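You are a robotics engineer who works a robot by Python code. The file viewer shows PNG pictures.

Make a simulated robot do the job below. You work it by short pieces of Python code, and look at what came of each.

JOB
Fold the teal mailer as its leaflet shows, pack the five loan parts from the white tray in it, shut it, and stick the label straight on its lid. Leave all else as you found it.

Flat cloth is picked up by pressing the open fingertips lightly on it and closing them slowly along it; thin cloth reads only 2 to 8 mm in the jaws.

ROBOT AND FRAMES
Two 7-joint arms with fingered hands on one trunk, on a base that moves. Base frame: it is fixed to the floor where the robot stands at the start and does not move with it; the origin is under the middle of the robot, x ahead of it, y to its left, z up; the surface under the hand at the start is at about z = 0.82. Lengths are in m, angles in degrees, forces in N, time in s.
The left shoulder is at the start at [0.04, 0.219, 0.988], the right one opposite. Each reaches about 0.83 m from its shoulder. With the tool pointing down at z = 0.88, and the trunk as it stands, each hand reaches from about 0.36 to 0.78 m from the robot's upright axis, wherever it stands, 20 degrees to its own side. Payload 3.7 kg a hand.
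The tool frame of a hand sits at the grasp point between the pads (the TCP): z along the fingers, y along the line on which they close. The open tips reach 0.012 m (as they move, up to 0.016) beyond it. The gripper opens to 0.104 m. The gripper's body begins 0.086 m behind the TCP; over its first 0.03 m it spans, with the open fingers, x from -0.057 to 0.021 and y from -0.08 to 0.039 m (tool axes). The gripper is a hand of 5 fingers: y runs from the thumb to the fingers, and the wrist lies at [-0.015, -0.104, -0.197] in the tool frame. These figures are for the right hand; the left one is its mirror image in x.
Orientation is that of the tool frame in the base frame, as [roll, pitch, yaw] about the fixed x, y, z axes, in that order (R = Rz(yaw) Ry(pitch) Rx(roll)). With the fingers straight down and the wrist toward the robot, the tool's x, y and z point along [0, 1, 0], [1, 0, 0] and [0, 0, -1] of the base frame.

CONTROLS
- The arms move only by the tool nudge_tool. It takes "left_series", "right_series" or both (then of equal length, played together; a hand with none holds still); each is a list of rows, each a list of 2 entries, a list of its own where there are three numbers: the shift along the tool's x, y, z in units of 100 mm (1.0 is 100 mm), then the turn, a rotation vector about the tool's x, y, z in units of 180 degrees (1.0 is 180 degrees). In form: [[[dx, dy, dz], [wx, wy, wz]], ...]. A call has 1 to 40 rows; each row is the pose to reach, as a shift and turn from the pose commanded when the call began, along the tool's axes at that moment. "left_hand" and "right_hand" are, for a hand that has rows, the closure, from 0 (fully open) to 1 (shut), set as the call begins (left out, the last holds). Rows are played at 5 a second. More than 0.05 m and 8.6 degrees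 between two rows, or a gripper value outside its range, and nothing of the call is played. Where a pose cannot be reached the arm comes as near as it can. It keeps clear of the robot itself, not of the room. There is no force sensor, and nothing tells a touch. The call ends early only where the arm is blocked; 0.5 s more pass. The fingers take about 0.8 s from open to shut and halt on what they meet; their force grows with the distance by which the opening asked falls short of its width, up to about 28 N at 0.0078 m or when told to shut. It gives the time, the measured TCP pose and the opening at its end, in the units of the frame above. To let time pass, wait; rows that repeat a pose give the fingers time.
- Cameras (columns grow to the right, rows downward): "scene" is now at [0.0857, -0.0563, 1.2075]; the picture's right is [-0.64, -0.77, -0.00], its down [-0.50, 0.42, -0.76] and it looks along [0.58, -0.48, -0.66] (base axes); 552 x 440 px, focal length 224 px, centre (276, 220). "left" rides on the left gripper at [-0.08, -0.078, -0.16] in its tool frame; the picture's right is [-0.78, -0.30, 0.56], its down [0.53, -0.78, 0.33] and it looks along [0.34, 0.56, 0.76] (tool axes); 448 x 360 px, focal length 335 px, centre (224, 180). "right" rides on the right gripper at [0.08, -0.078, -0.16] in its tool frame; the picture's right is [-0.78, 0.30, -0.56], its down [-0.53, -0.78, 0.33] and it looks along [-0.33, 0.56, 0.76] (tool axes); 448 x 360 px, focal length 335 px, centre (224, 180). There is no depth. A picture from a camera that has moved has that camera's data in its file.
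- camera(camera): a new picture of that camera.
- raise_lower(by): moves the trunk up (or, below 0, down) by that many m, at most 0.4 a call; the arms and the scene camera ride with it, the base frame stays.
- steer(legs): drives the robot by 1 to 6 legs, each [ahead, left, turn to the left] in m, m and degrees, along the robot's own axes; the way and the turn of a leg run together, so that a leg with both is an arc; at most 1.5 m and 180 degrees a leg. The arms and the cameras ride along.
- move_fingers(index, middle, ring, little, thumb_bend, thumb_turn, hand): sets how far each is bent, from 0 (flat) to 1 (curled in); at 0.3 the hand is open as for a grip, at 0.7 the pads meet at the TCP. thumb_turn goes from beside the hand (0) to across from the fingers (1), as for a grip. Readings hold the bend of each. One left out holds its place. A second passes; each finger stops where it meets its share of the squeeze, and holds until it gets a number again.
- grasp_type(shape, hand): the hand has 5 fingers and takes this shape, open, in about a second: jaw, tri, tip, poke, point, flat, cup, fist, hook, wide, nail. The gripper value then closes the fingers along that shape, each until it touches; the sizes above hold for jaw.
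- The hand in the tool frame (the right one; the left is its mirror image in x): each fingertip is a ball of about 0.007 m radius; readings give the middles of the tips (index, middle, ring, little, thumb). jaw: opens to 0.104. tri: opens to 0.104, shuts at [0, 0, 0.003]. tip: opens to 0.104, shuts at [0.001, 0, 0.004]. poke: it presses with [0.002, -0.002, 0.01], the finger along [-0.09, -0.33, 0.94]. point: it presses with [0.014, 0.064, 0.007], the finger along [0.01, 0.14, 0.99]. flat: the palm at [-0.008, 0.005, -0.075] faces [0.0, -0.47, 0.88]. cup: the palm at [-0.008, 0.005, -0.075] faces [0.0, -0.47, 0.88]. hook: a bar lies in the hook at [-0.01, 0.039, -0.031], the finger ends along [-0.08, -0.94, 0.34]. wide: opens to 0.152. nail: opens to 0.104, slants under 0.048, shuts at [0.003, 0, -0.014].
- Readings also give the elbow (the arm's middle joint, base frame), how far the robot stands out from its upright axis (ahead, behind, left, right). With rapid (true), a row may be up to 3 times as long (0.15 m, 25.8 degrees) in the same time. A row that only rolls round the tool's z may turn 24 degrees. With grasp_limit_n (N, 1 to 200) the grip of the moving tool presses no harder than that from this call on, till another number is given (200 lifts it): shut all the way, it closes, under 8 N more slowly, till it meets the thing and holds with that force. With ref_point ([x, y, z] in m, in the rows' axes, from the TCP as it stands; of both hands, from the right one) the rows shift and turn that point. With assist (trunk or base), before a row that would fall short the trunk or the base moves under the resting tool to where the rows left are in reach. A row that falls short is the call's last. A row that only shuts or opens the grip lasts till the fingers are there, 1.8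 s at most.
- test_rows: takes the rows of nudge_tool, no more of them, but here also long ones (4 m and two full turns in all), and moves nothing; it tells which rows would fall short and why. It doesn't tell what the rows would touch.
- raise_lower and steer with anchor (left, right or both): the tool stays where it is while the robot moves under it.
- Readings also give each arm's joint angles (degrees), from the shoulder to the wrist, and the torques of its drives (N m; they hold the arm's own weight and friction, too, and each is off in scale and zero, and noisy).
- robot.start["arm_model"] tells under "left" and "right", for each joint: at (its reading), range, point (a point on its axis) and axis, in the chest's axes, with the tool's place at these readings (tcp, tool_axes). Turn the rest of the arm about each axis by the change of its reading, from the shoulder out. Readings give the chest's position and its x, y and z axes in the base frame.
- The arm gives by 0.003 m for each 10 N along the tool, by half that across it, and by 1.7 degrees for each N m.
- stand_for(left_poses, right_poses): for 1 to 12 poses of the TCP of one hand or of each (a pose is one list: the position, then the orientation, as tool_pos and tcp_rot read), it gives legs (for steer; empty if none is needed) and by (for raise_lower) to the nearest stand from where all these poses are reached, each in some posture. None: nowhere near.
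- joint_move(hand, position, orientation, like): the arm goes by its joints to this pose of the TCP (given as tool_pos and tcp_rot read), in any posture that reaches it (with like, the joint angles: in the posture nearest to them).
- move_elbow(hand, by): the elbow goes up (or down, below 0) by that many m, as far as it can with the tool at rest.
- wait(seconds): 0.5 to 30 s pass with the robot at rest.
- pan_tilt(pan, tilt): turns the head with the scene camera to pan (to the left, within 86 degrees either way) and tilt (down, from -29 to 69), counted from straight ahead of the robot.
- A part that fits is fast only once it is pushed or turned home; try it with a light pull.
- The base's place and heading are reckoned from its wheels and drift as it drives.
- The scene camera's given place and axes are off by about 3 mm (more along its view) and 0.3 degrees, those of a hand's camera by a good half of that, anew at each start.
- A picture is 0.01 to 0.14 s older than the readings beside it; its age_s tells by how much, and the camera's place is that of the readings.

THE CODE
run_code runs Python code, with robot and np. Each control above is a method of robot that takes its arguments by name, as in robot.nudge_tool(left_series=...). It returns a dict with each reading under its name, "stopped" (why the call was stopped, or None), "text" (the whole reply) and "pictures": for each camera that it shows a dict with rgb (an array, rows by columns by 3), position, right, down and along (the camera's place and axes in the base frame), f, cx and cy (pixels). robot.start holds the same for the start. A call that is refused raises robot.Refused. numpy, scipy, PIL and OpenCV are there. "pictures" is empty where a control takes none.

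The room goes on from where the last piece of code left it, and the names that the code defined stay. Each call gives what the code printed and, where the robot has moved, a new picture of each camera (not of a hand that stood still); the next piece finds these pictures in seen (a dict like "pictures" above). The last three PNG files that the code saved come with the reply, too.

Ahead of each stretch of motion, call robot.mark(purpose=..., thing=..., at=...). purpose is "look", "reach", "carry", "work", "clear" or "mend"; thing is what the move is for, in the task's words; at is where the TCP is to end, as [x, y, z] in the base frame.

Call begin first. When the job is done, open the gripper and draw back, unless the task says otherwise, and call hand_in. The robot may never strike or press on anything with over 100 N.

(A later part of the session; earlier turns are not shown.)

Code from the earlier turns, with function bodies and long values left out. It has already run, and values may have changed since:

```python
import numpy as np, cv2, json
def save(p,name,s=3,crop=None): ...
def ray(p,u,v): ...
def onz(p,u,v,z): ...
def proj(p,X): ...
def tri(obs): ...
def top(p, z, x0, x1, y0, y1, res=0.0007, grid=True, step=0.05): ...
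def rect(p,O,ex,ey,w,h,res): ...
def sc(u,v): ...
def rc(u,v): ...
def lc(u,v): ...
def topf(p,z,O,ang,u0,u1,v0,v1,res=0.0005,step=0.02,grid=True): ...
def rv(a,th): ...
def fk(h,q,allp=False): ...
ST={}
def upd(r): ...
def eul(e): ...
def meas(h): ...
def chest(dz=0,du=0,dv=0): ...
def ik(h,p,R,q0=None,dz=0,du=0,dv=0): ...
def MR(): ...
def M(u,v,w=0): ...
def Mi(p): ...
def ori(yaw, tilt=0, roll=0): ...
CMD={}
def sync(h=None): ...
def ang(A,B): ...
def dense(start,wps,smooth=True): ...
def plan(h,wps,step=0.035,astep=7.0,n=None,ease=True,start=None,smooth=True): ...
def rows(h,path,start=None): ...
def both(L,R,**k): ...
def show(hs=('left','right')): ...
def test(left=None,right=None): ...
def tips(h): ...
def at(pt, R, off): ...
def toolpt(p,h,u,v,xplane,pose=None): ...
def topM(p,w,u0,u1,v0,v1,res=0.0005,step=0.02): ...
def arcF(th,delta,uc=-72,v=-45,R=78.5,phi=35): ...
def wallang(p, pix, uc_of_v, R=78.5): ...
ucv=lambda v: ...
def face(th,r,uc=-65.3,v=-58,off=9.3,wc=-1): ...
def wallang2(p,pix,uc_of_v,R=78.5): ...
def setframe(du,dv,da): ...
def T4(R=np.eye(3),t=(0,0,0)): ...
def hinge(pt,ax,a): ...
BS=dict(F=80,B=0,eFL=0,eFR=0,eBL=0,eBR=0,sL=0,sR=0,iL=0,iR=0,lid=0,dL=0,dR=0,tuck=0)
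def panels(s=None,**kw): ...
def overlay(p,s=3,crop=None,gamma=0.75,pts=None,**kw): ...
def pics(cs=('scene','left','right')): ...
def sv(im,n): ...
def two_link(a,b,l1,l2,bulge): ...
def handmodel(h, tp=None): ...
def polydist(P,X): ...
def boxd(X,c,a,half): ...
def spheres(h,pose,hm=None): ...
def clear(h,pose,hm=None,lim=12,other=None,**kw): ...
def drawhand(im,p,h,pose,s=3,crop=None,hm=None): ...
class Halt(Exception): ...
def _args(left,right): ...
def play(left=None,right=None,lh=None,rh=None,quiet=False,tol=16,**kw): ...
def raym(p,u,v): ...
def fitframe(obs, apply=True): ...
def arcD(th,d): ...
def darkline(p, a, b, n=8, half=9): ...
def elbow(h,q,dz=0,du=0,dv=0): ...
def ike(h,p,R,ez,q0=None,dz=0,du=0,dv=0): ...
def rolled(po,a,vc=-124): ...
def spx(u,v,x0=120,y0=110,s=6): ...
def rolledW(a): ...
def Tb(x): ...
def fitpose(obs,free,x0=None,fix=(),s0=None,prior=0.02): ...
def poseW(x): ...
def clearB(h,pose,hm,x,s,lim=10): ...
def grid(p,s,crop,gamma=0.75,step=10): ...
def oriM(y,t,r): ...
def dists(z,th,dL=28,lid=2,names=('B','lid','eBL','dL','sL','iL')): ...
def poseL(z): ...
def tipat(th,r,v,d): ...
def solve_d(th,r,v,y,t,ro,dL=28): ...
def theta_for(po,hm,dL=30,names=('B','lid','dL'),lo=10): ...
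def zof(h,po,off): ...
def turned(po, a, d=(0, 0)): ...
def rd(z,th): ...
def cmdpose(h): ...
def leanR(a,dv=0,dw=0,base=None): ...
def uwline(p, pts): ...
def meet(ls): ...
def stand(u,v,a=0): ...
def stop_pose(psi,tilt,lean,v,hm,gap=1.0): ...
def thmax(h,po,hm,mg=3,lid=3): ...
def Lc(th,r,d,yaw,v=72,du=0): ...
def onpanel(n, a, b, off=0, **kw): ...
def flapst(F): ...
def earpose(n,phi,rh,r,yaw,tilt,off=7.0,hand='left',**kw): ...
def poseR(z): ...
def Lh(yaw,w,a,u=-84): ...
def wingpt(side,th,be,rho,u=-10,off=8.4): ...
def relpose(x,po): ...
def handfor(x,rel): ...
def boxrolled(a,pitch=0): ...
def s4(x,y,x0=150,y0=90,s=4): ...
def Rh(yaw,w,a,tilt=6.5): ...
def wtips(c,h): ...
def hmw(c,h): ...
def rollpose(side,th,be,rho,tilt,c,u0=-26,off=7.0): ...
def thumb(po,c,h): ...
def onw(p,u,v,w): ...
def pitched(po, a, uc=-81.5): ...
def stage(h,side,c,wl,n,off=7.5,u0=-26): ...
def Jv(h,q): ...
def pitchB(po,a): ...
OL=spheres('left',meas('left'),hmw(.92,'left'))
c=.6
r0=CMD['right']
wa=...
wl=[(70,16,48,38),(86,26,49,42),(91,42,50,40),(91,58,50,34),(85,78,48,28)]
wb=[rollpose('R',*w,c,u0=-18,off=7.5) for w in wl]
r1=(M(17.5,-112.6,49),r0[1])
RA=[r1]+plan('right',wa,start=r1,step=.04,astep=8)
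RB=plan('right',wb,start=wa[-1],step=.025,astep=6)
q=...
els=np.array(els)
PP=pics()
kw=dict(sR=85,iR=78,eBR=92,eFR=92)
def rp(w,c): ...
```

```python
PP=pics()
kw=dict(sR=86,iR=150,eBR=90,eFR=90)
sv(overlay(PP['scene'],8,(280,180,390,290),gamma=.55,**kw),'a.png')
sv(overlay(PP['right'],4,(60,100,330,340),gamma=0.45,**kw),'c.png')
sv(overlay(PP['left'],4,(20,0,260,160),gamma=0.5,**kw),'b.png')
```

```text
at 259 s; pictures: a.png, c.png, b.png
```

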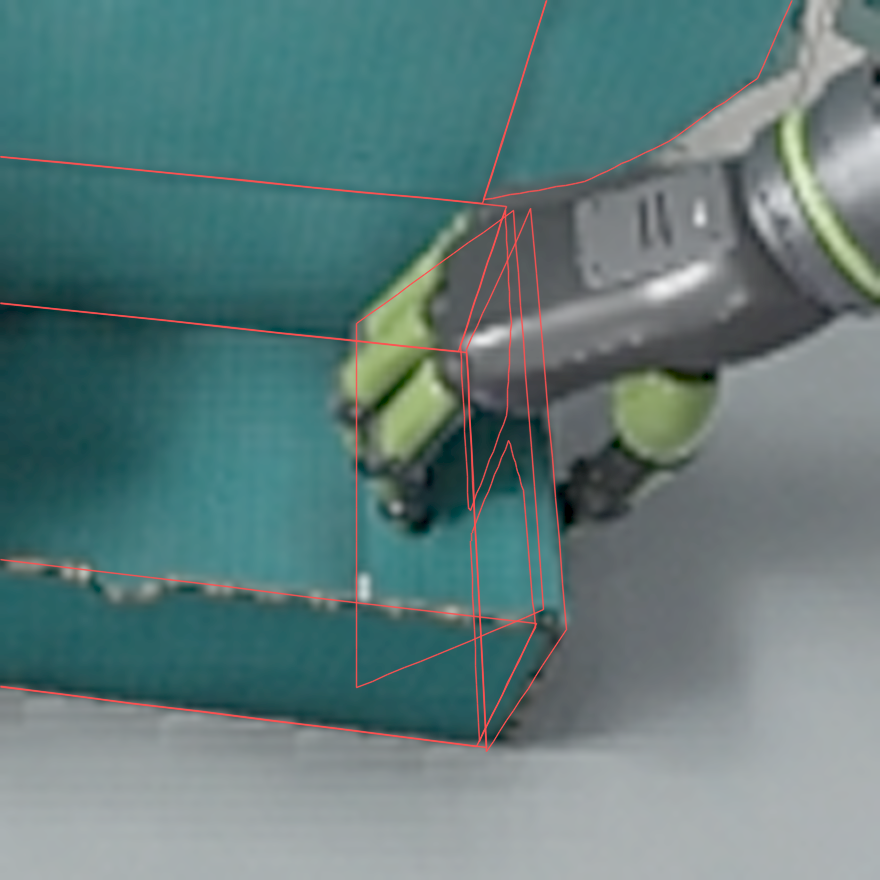

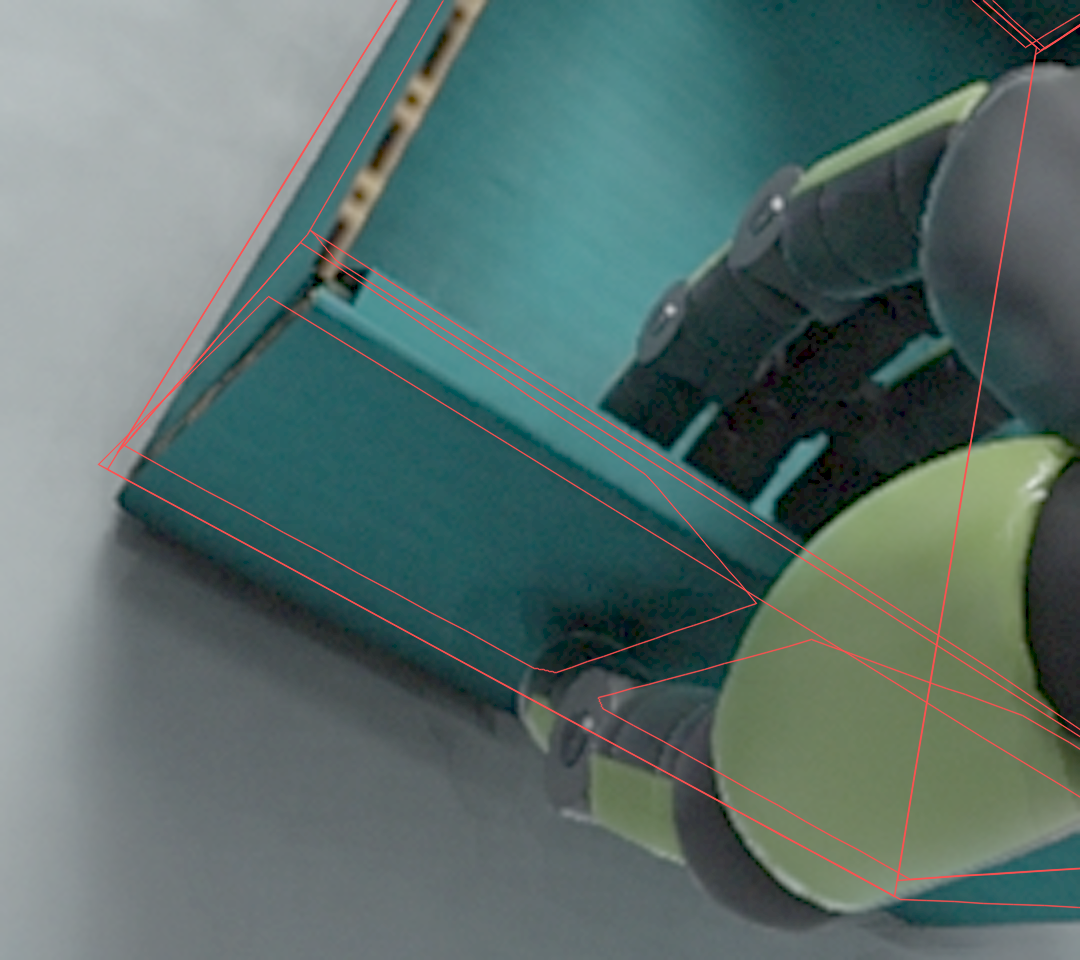

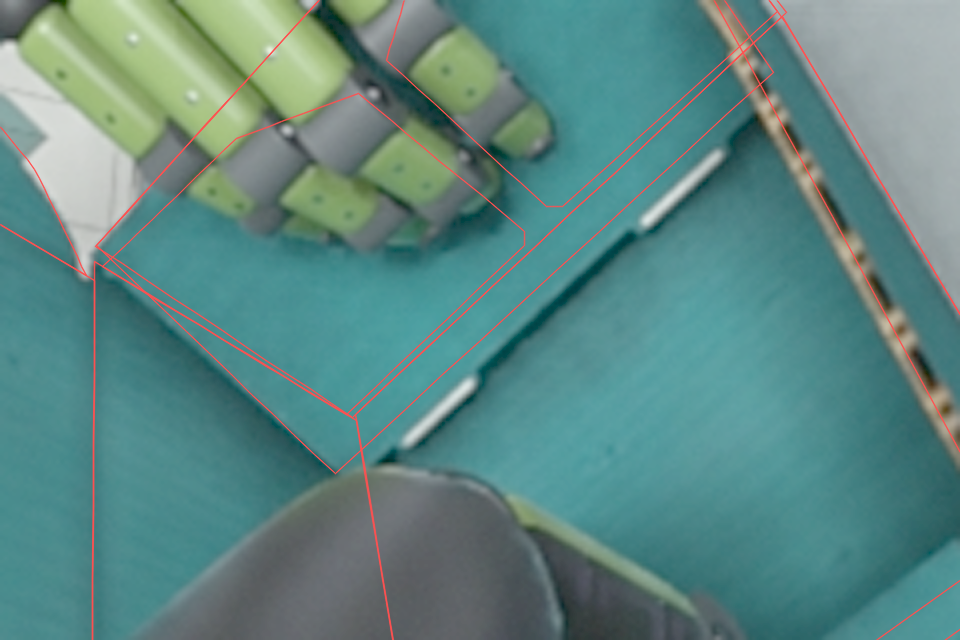

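```python
play(None,plan('right',[(M(-17,-121,36),ori(90,0,0))],n=3),rh=1.0,grasp_limit_n=16,tol=9)
print(tips('right').round(0),ST['right_bend']);show(['left'])
PP=pics()
BS.update(sR=90,iR=180,eBR=90,eFR=90)
sv(overlay(PP['scene'],6,(230,100,410,290)),'a.png')
sv(overlay(PP['right'],2,None,gamma=0.5),'c.png')
sv(grid(PP['left'],4,(20,0,260,160),gamma=0.5),'b.png')
```

```text
right M [ -16.6 -119.4   41.3] err [0.4 1.6 5.3] aerr 0.7 gap 0.0259 q [81.5, 55.8, -94.0, 105.1, 107.8, -51.0, -44.9] tq [8.55, 1.57, 3.87, -1.24, -0.68, -0.07, -0.17]
[[ -22.  -99.   37.]
 [  -6.  -99.   38.]
 [  11.  -98.   42.]
 [  25. -102.   54.]
 [ -17. -133.   40.]] [0.61, 0.6, 0.6, 0.64, 0.62, 1.0]
left M [-23.9 128.1  34.8] err [1.5 0.6 1.8] aerr 0.2 gap 0.0147 q [68.2, 40.7, -75.2, 94.3, 101.6, -65.8, -50.8] tq [11.69, 2.24, 7.32, 2.53, 0.48, 0.06, -0.18]
at 260 s; pictures: scene, right, a.png, c.png, b.png
```

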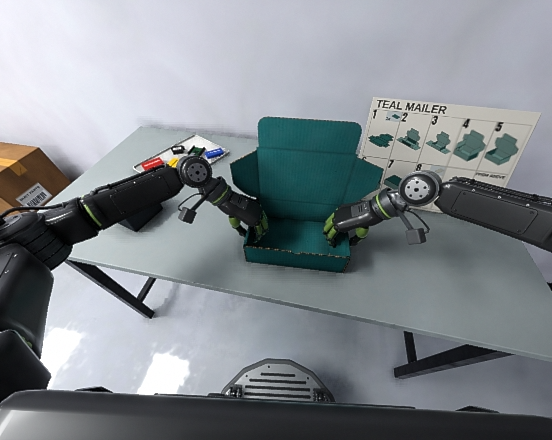

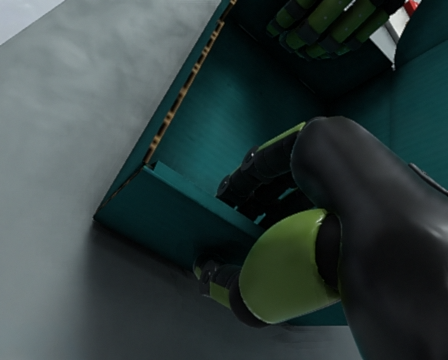

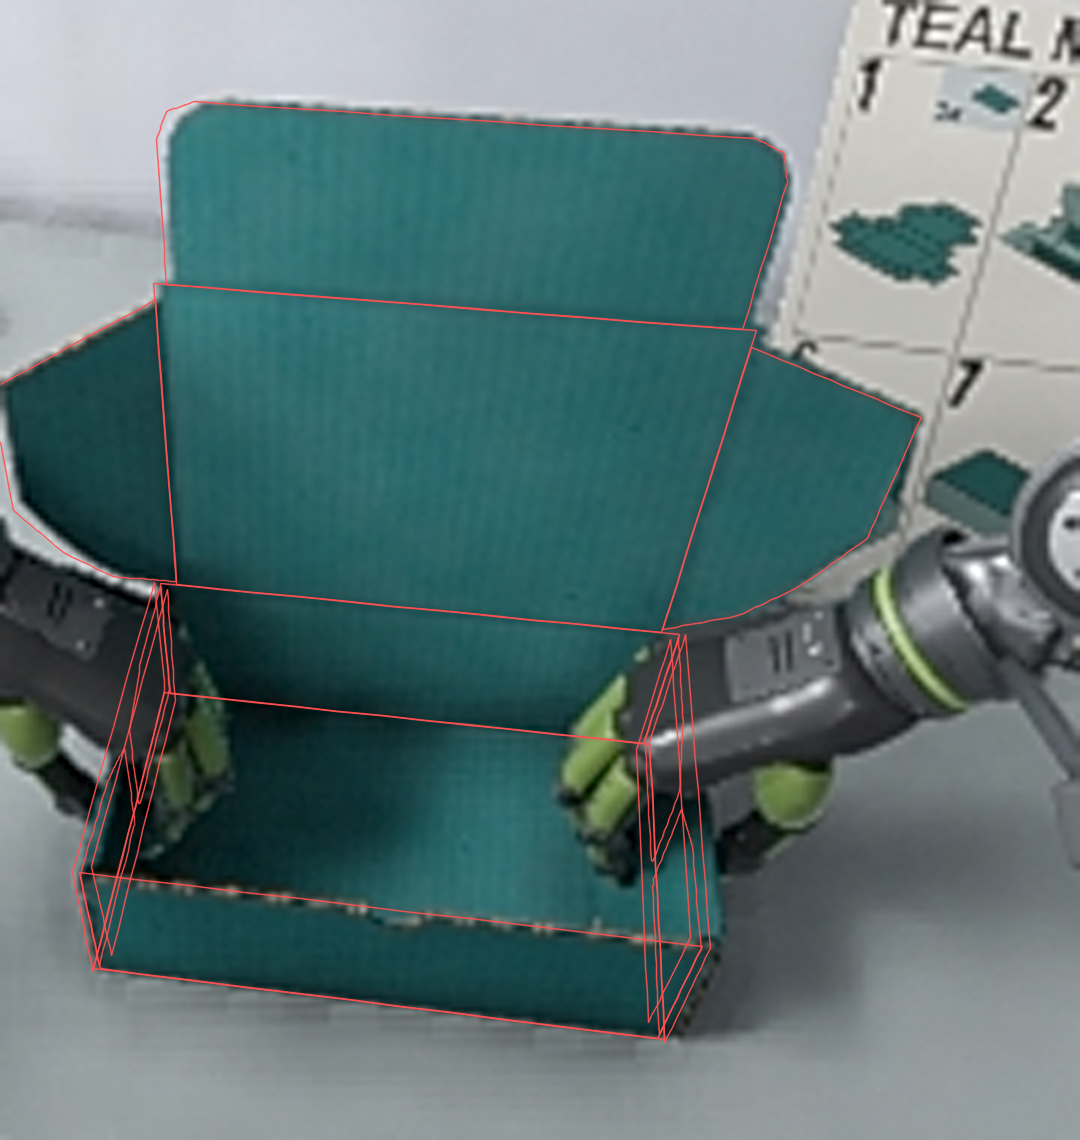

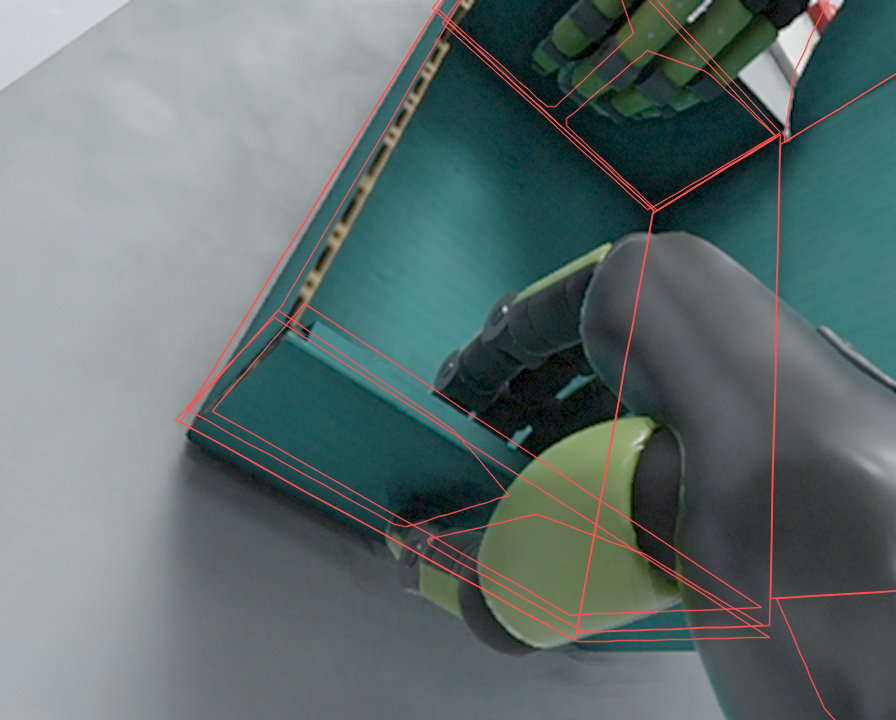

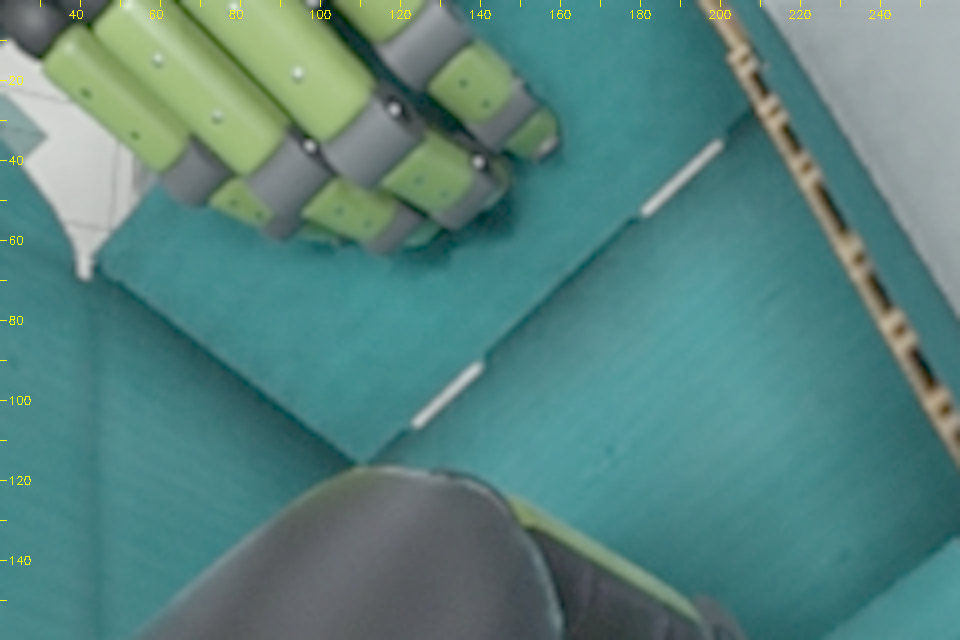

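```python
play(None,[(M(-17,-122,40),ori(90,0,0))]*3,rh=1.0,grasp_limit_n=200,tol=9)
print(tips('right').round(0),ST['right_bend']);show(['left'])
PP=pics()
sv(overlay(PP['scene'],6,(230,100,410,290)),'a.png')
sv(grid(PP['left'],4,(20,0,260,160),gamma=0.5),'b.png')
```

```text
right M [ -17.1 -121.1   43. ] err [-0.1  0.9  3. ] aerr 0.1 gap 0.0212 q [81.7, 55.7, -93.8, 105.0, 108.0, -51.7, -44.7] tq [10.98, 1.29, 5.62, -0.6, -0.21, 0.23, -0.05]
[[ -23. -104.   39.]
 [  -6. -102.   39.]
 [  10. -102.   44.]
 [  26. -105.   55.]
 [ -17. -134.   41.]] [0.61, 0.61, 0.62, 0.65, 0.63, 1.0]
left M [-23.8 128.   34.9] err [1.6 0.5 1.9] aerr 0.2 gap 0.0138 q [68.2, 40.8, -75.2, 94.4, 101.6, -65.8, -50.7] tq [11.8, 3.02, 7.23, 2.5, 0.43, 0.11, -0.19]
at 261 s; pictures: scene, right, a.png, b.png
```

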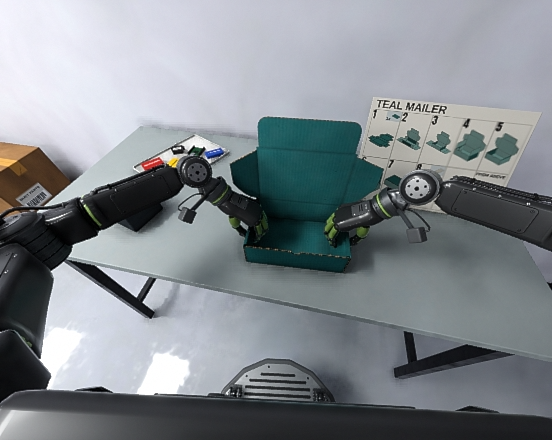

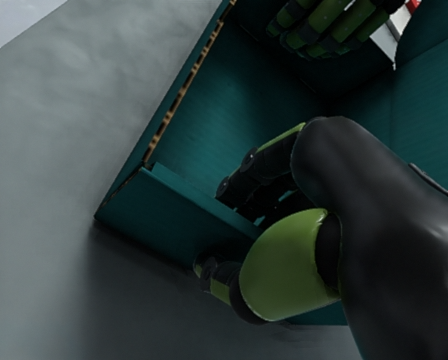

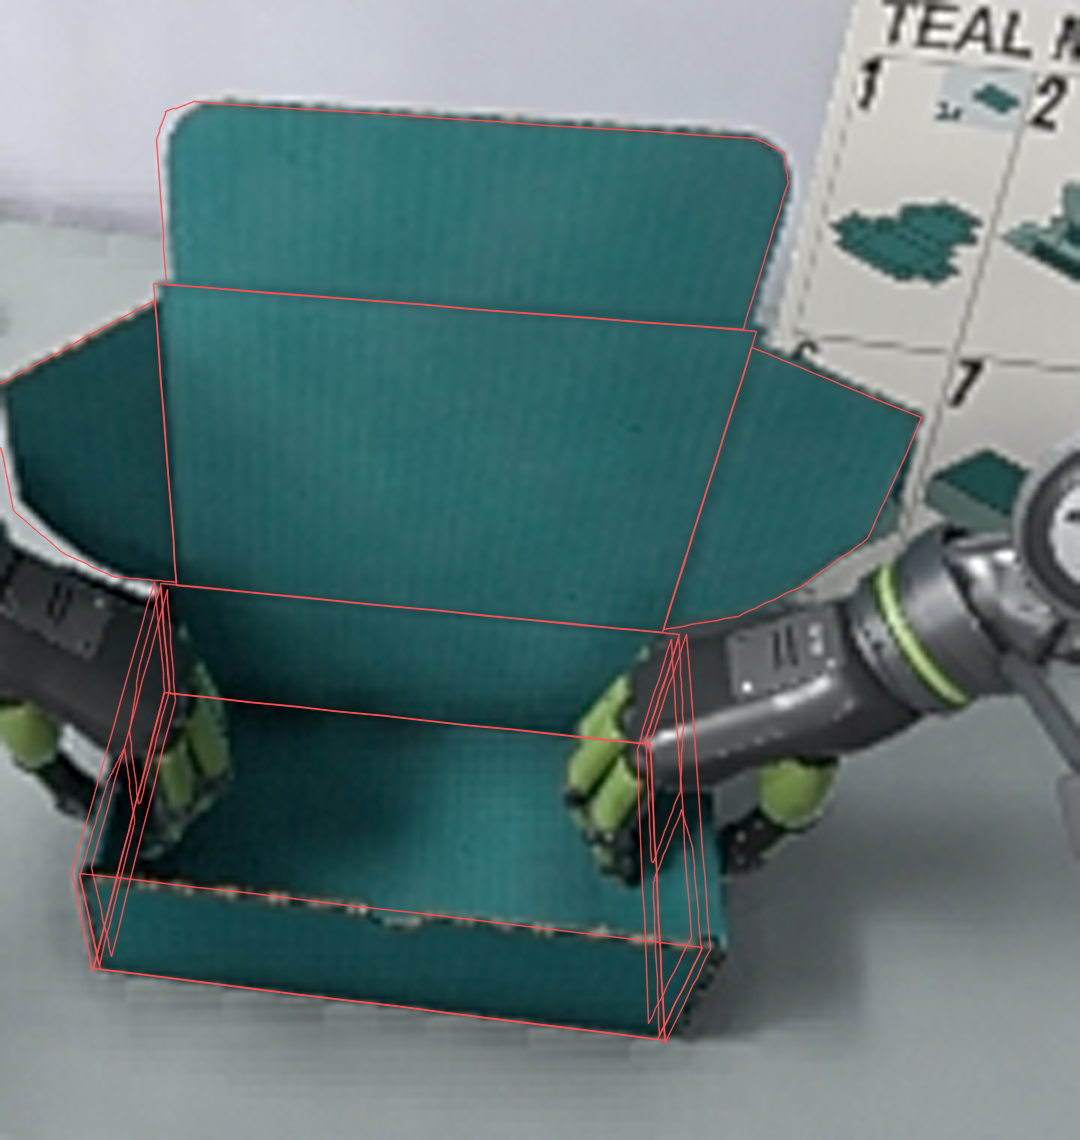

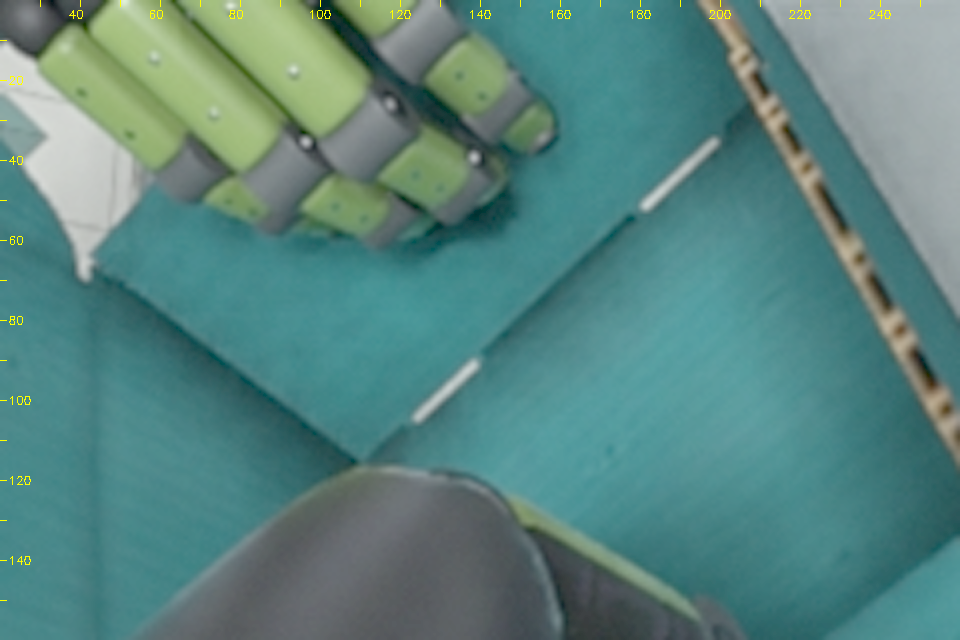

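```python
pl=PP['left'];pr=PP['right'];ps=PP['scene']
print('slots R',[onw(pl,u,v,2.0).round(1) for u,v in[(174.5,42.7),(197.5,21),(120,93.5),(139.7,75)]])
print('tabs R',[onw(pl,u,v,4.0).round(1) for u,v in[(180.5,52.3),(199,35),(123.7,105),(139.5,90)]])
print(tips('left').round(1),ST['left_bend']);print(tips('right').round(1))
sv(grid(pr,5,(190,0,410,130),gamma=0.35),'c.png')
sv(grid(pr,10,(85,130,185,230),gamma=0.45,step=5),'a.png')
sv(grid(pl,10,(250,110,345,210),gamma=0.55,step=5),'b.png')
print(Mi(pl['position']),Mi(pr['position']))
```

```text
slots R [array([ -24.6, -122.2,    2. ]), array([ -57.4, -122.6,    2. ]), array([  61.6, -122.1,    2. ]), array([  28.8, -122.3,    2. ])]
tabs R [array([-27.7, -98. ,   4. ]), array([-52.9, -98.6,   4. ]), array([ 57.9, -96.6,   4. ]), array([ 32.6, -97.5,   4. ])]
[[-30.1 112.5  31.5]
 [-12.7 112.4  32.9]
 [  4.  112.3  35.5]
 [ 19.2 111.6  47.1]
 [-24.2 131.8  33.7]] [0.63, 0.65, 0.64, 0.65, 0.74, 1.0]
[[ -23.5 -103.6   39.1]
 [  -5.8 -102.3   38.5]
 [  10.  -102.3   44.4]
 [  25.6 -104.8   55.3]
 [ -16.9 -134.    41.5]]
[-104.01354277  206.23974247  193.7       ] [ -96.82185684 -197.91999037  202.5       ]
at 261 s; pictures: c.png, a.png, b.png
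```

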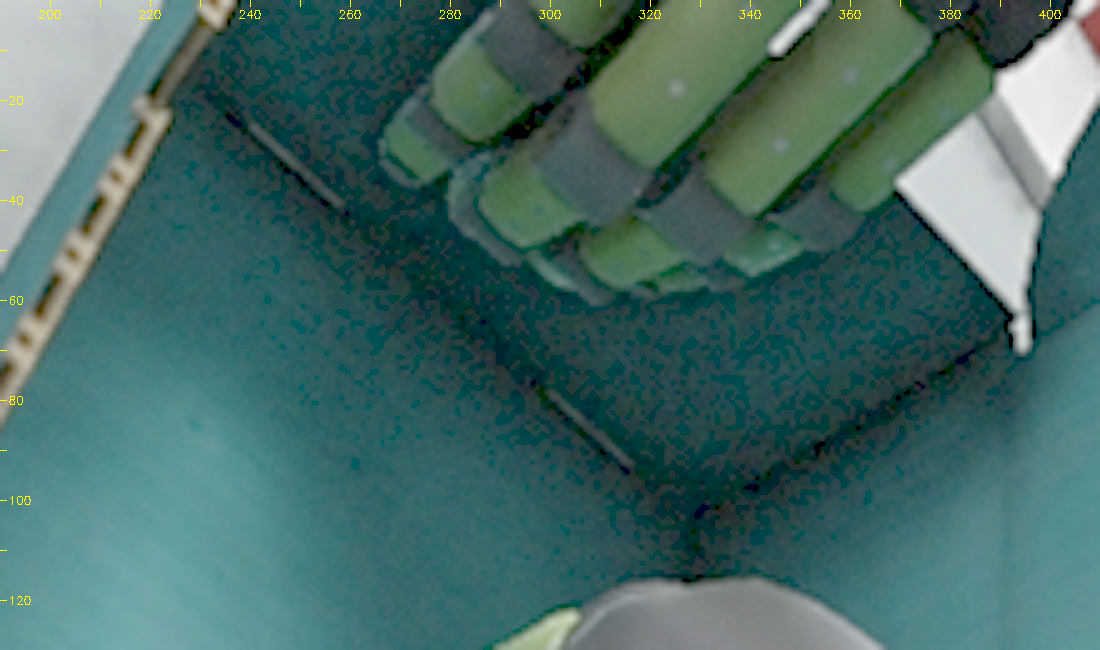

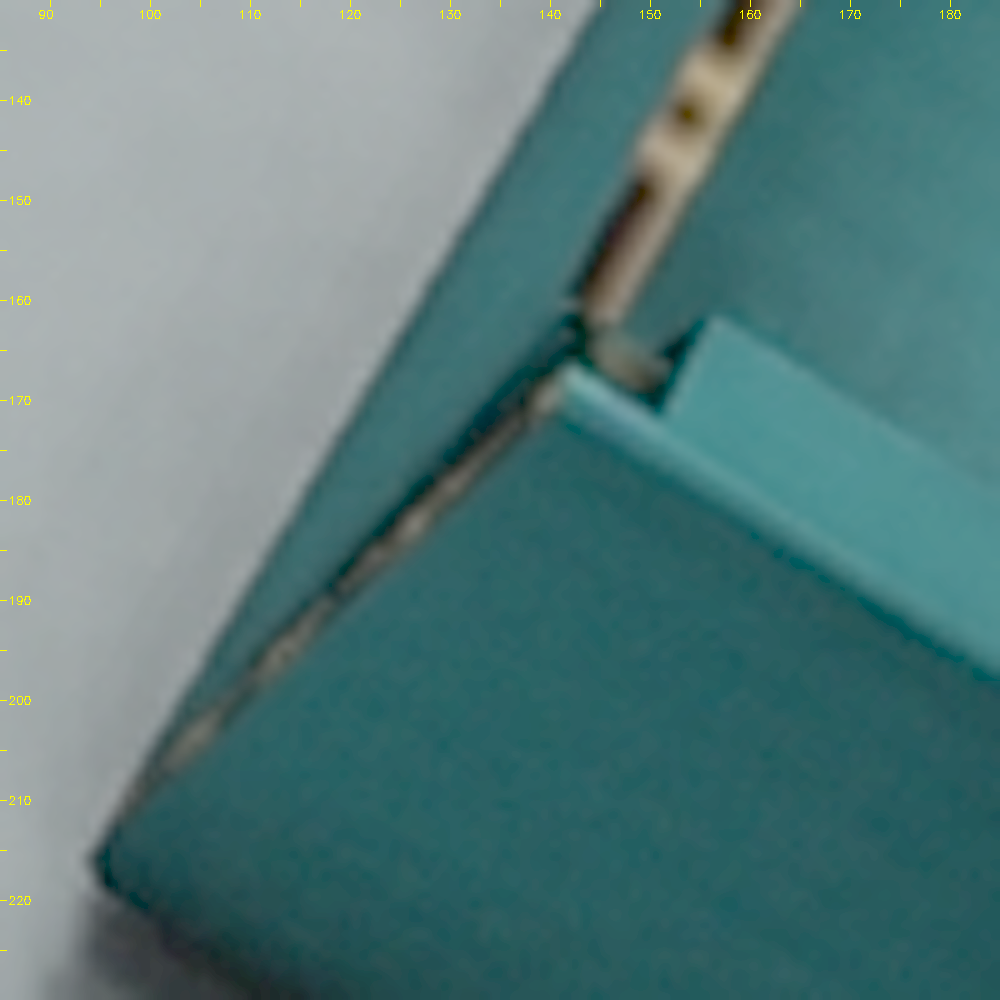

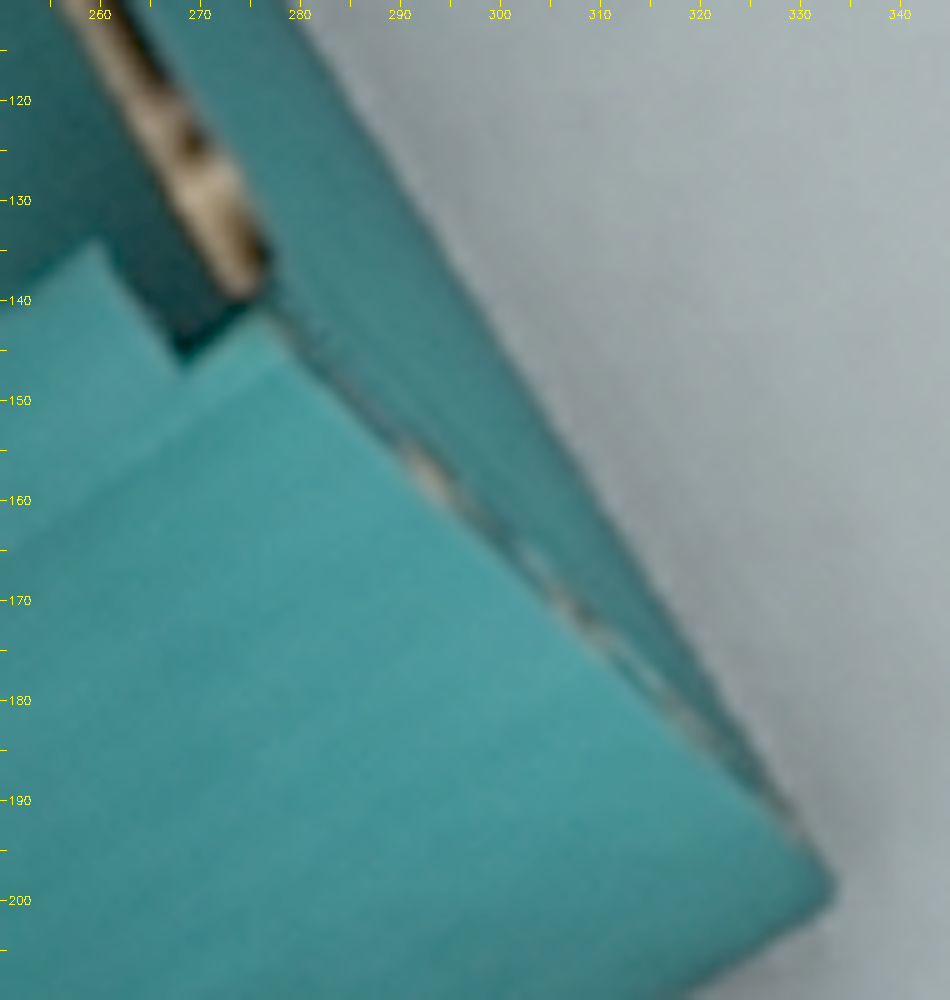

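```python
robot.mark(purpose='mend',thing='right wall of the mailer',at=M(-17,-115,42).tolist())
play(None,[(M(-17,-117,42),ori(90,0,0)),(M(-17,-114,42),ori(90,0,0))],rh=1.0,grasp_limit_n=2.5,tol=9)
print(tips('right').round(0),ST['right_bend'])
P1=pics(('left','right'))
robot.mark(purpose='work',thing='right inner wall of the mailer',at=M(-17,-118,39).tolist())
play(None,plan('right',[(M(-17,-118,39),ori(90,0,0))],n=3),rh=1.0,grasp_limit_n=16,tol=9)
print(tips('right').round(0),ST['right_bend']);show(['left'])
PP=pics()
sv(np.hstack([grid(P1['right'],6,(85,120,195,230),gamma=0.45),grid(PP['right'],6,(85,120,195,230),gamma=0.45)]),'a.png')
sv(np.vstack([grid(P1['left'],4,(20,0,260,130),gamma=0.5),grid(PP['left'],4,(20,0,260,130),gamma=0.5)]),'b.png')
```

```text
right M [ -15.8 -116.6   44. ] err [ 1.2 -2.6  2. ] aerr 0.5 gap 0.0205 q [82.0, 54.8, -93.9, 105.0, 107.3, -51.7, -43.2] tq [12.51, -1.34, 6.7, 1.24, 0.47, 1.06, 0.08]
[[ -21. -100.   40.]
 [  -5.  -99.   40.]
 [  12.  -98.   43.]
 [  26. -102.   56.]
 [ -15. -133.   41.]] [0.62, 0.62, 0.61, 0.66, 0.62, 1.0]
right M [ -16.3 -117.4   42.8] err [0.7 0.6 3.8] aerr 0.1 gap 0.0217 q [81.7, 55.1, -93.8, 104.8, 107.6, -51.6, -44.1] tq [10.15, 0.74, 5.43, -0.45, -0.1, 0.52, -0.04]
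[[ -22. -101.   38.]
 [  -6.  -99.   40.]
 [  12. -101.   43.]
 [  25. -103.   55.]
 [ -16. -132.   41.]] [0.62, 0.62, 0.63, 0.66, 0.63, 1.0]
left M [-23.8 128.7  35. ] err [1.6 1.2 2. ] aerr 0.2 gap 0.0131 q [68.2, 40.8, -75.2, 94.4, 101.6, -65.8, -50.7] tq [11.23, 0.84, 7.28, 3.26, 0.8, 0.53, -0.15]
at 263 s; pictures: scene, right, a.png, b.png
```

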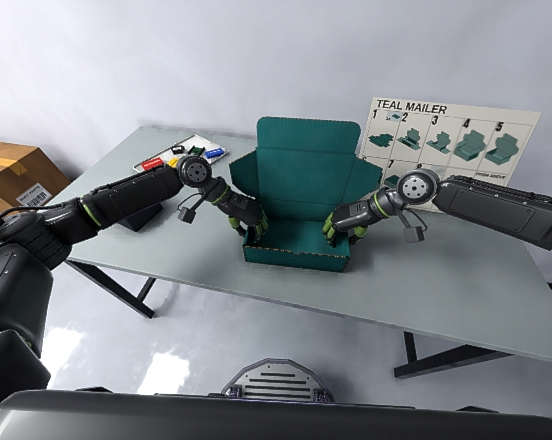

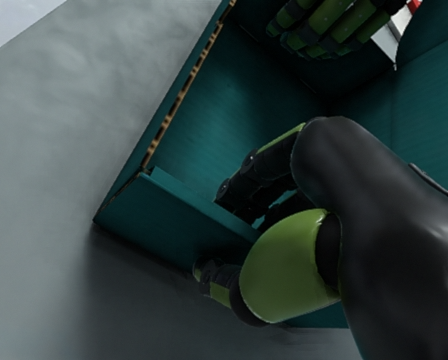

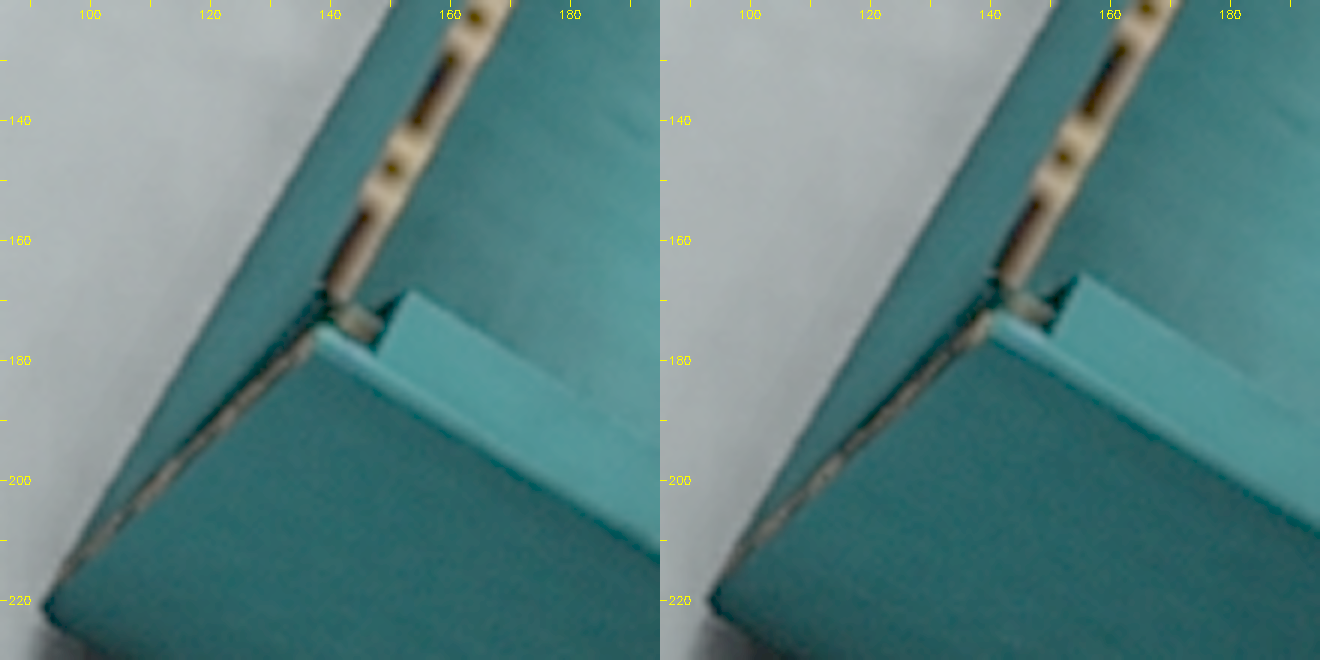

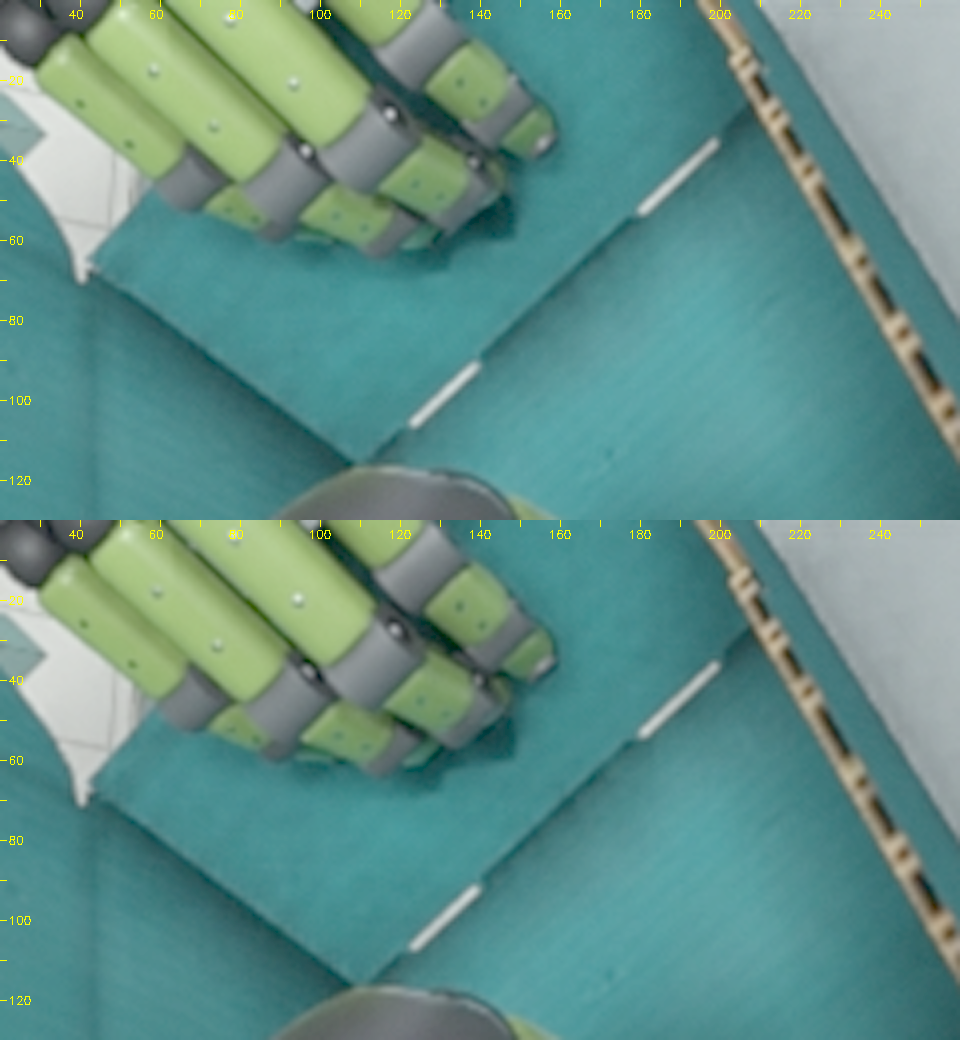

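```python
g=(M(-8,-117,21),ori(90,0,0))
print(clear('right',g,hmw(.76,'right'),lim=10,iR=160));print(clear('right',(M(-8,-122,21),g[1]),hmw(.92,'right'),lim=10,iR=180))
robot.mark(purpose='mend',thing='right inner wall of the mailer',at=g[0].tolist())
play(None,[(M(-15,-116,38),g[1])]+plan('right',[g],n=2,start=(M(-15,-116,38),g[1])),rh=.74,grasp_limit_n=200,tol=9)
print(tips('right').round(0),ST['right_bend'])
P1=pics(('left','right'))
robot.mark(purpose='work',thing='right inner wall of the mailer',at=M(-8,-123,21).tolist())
play(None,[(M(-8,-119,21),g[1]),(M(-8,-121.5,21),g[1]),(M(-8,-123,21),g[1])],rh=1.0,tol=9)
print(tips('right').round(0),ST['right_bend']);show(['left'])
PP=pics()
sv(np.hstack([grid(P1['right'],5,(75,90,205,230),gamma=0.45),grid(PP['right'],5,(75,90,205,230),gamma=0.45)]),'a.png')
sv(np.vstack([grid(P1['left'],4,(20,0,260,130),gamma=0.5),grid(PP['left'],4,(20,0,260,130),gamma=0.5)]),'b.png')
```

```text
idx-base 7, mid-base 6, idx-iR -6, mid-iR -6, ring-iR -4, lit-iR -2, idx-table 9, mid-table 9
idx-base 7, mid-base 7, idx-eFR 4, mid-eFR 6, th-eFR 6, mid-eBR 4, ring-eBR 5, lit-eBR 2, idx-sR 7, mid-sR 7, ring-sR 8, lit-sR 5, th-sR 3, idx-iR 0, mid-iR 0, ring-iR 1, lit-iR -2, th-iR 10, mid-table 10
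right M [  -7.8 -116.8   21.8] err [0.2 0.2 0.8] aerr 0.2 gap 0.0421 q [79.0, 53.6, -93.9, 101.6, 107.4, -50.5, -46.8] tq [12.97, 1.2, 7.09, 0.12, 0.21, 0.36, 0.03]
[[ -14.  -89.   18.]
 [   3.  -90.   17.]
 [  20.  -90.   22.]
 [  34.  -88.   34.]
 [  -8. -145.   19.]] [0.54, 0.54, 0.55, 0.55, 0.53, 1.0]
right M [  -7.9 -122.1   21.3] err [0.1 0.9 0.3] aerr 0.1 gap 0.0324 q [81.0, 54.2, -95.8, 101.6, 109.2, -50.2, -48.0] tq [12.88, 2.33, 6.74, -0.31, -0.01, 0.22, 0.05]
[[ -13.  -94.   17.]
 [   3.  -92.   17.]
 [  20.  -94.   21.]
 [  35.  -98.   33.]
 [  -8. -140.   19.]] [0.53, 0.53, 0.54, 0.59, 0.63, 1.0]
left M [-24.6 127.1  33.2] err [ 0.8 -0.4  0.2] aerr 0.3 gap 0.0131 q [68.5, 40.8, -75.0, 94.7, 101.8, -66.1, -50.4] tq [11.55, 3.67, 7.27, 2.19, 0.12, 0.03, -0.16]
at 266 s; pictures: scene, right, a.png, b.png
```

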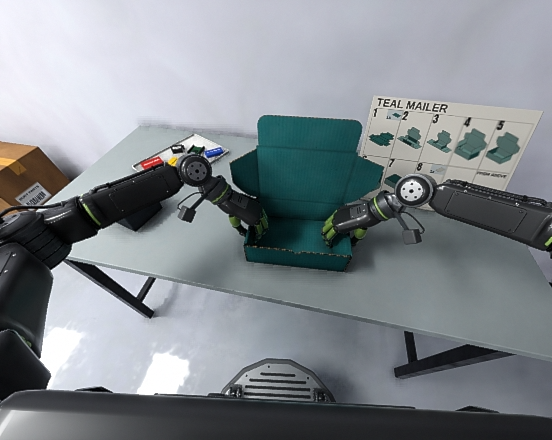

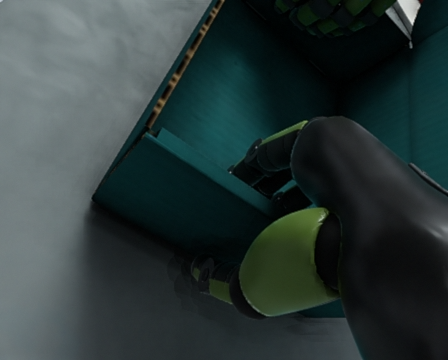

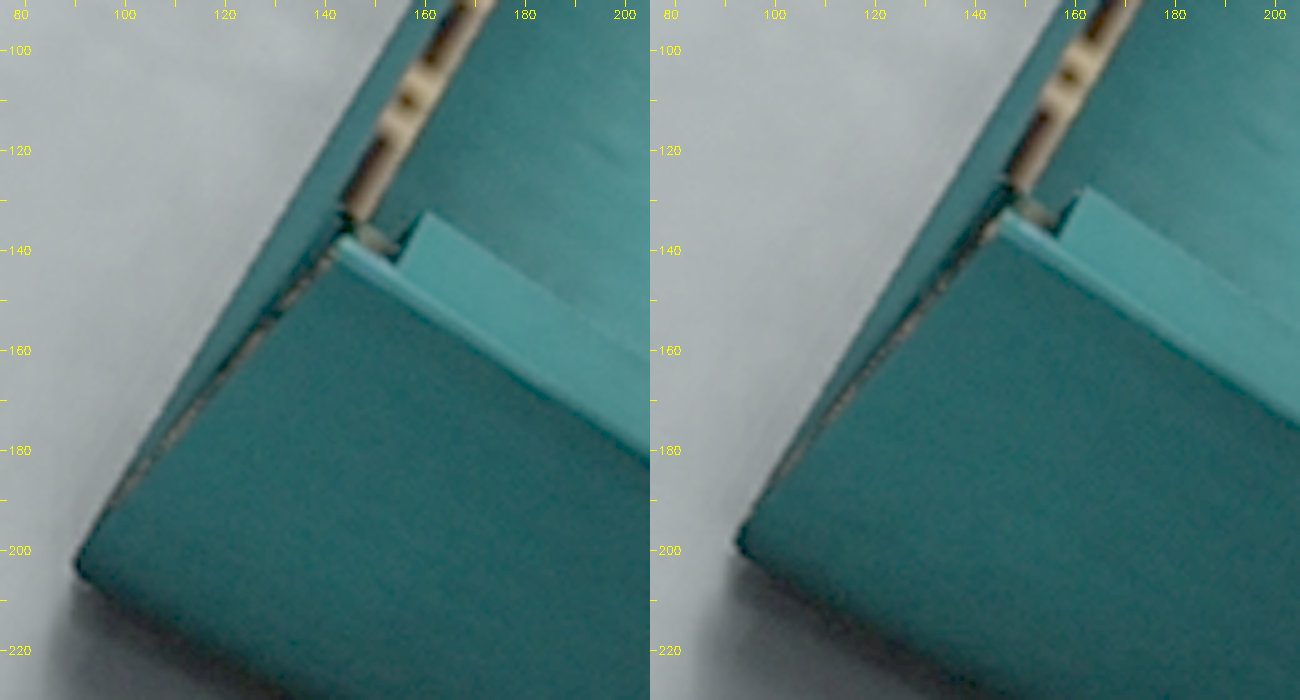

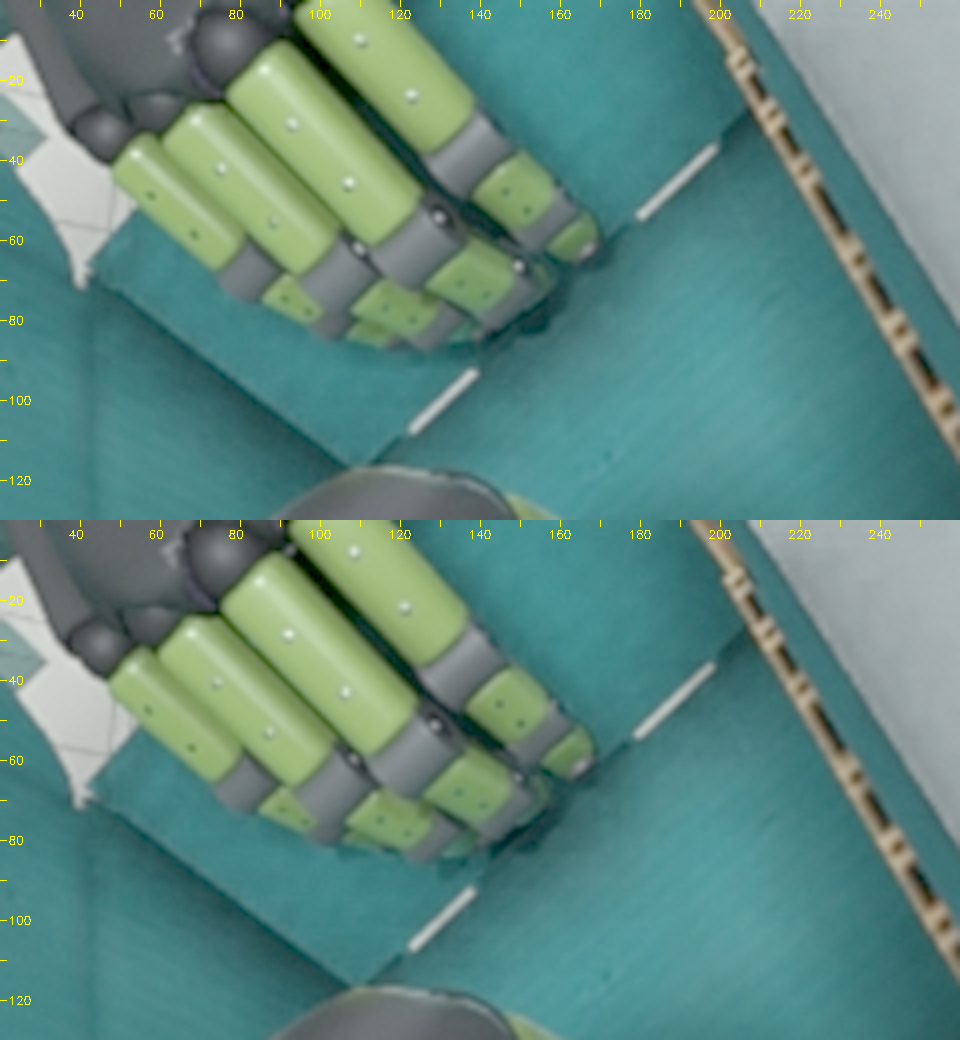

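```python
def tilted(po,a,vc,wc):
    Rr=rv(MR()[:,0],a);c_=M(0,vc,wc);return (c_+Rr@(po[0]-c_),Rr@po[1])
g0=CMD['right'];L=[tilted(g0,a,-140,17) for a in(4,8,11)]
print([zof('right',x,[0,0,0]).round(1) for x in L])
assert zof('right',L[-1],[0,0,0])[4]>10
robot.mark(purpose='work',thing='right inner wall of the mailer',at=L[-1][0].tolist())
play(None,L+[L[-1]],rh=1.0,tol=9)
print(tips('right').round(0),ST['right_bend']);show(['left'])
PP=pics()
sv(grid(PP['right'],4,(40,60,280,280),gamma=0.45),'a.png')
sv(grid(PP['left'],4,(20,0,260,130),gamma=0.5),'b.png')
```

```text
[array([  -8. , -123.3,   22.2,   90. ,    4. ,    0. ]), array([  -8. , -123.7,   23.3,   90. ,    8. ,    0. ]), array([  -8. , -124.1,   24.2,   90. ,   11. ,    0. ])]
right M [  -7.3 -126.2   22. ] err [ 0.7 -2.2 -2.2] aerr 0.9 gap 0.0232 q [73.7, 58.4, -89.7, 99.7, 120.5, -47.7, -62.5] tq [14.33, 0.27, 8.71, 1.2, 1.19, 1.43, 0.33]
[[ -13. -105.   23.]
 [   3. -104.   24.]
 [  21. -104.   25.]
 [  36. -105.   37.]
 [  -8. -131.   21.]] [0.6, 0.59, 0.59, 0.59, 0.78, 1.0]
left M [-23.9 129.7  35.2] err [1.4 2.2 2.2] aerr 0.2 gap 0.0124 q [68.6, 41.0, -75.0, 94.7, 101.7, -66.1, -50.5] tq [10.96, 0.61, 6.93, 3.85, 0.82, 0.53, -0.09]
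at 267 s; pictures: scene, right, a.png, b.png
```

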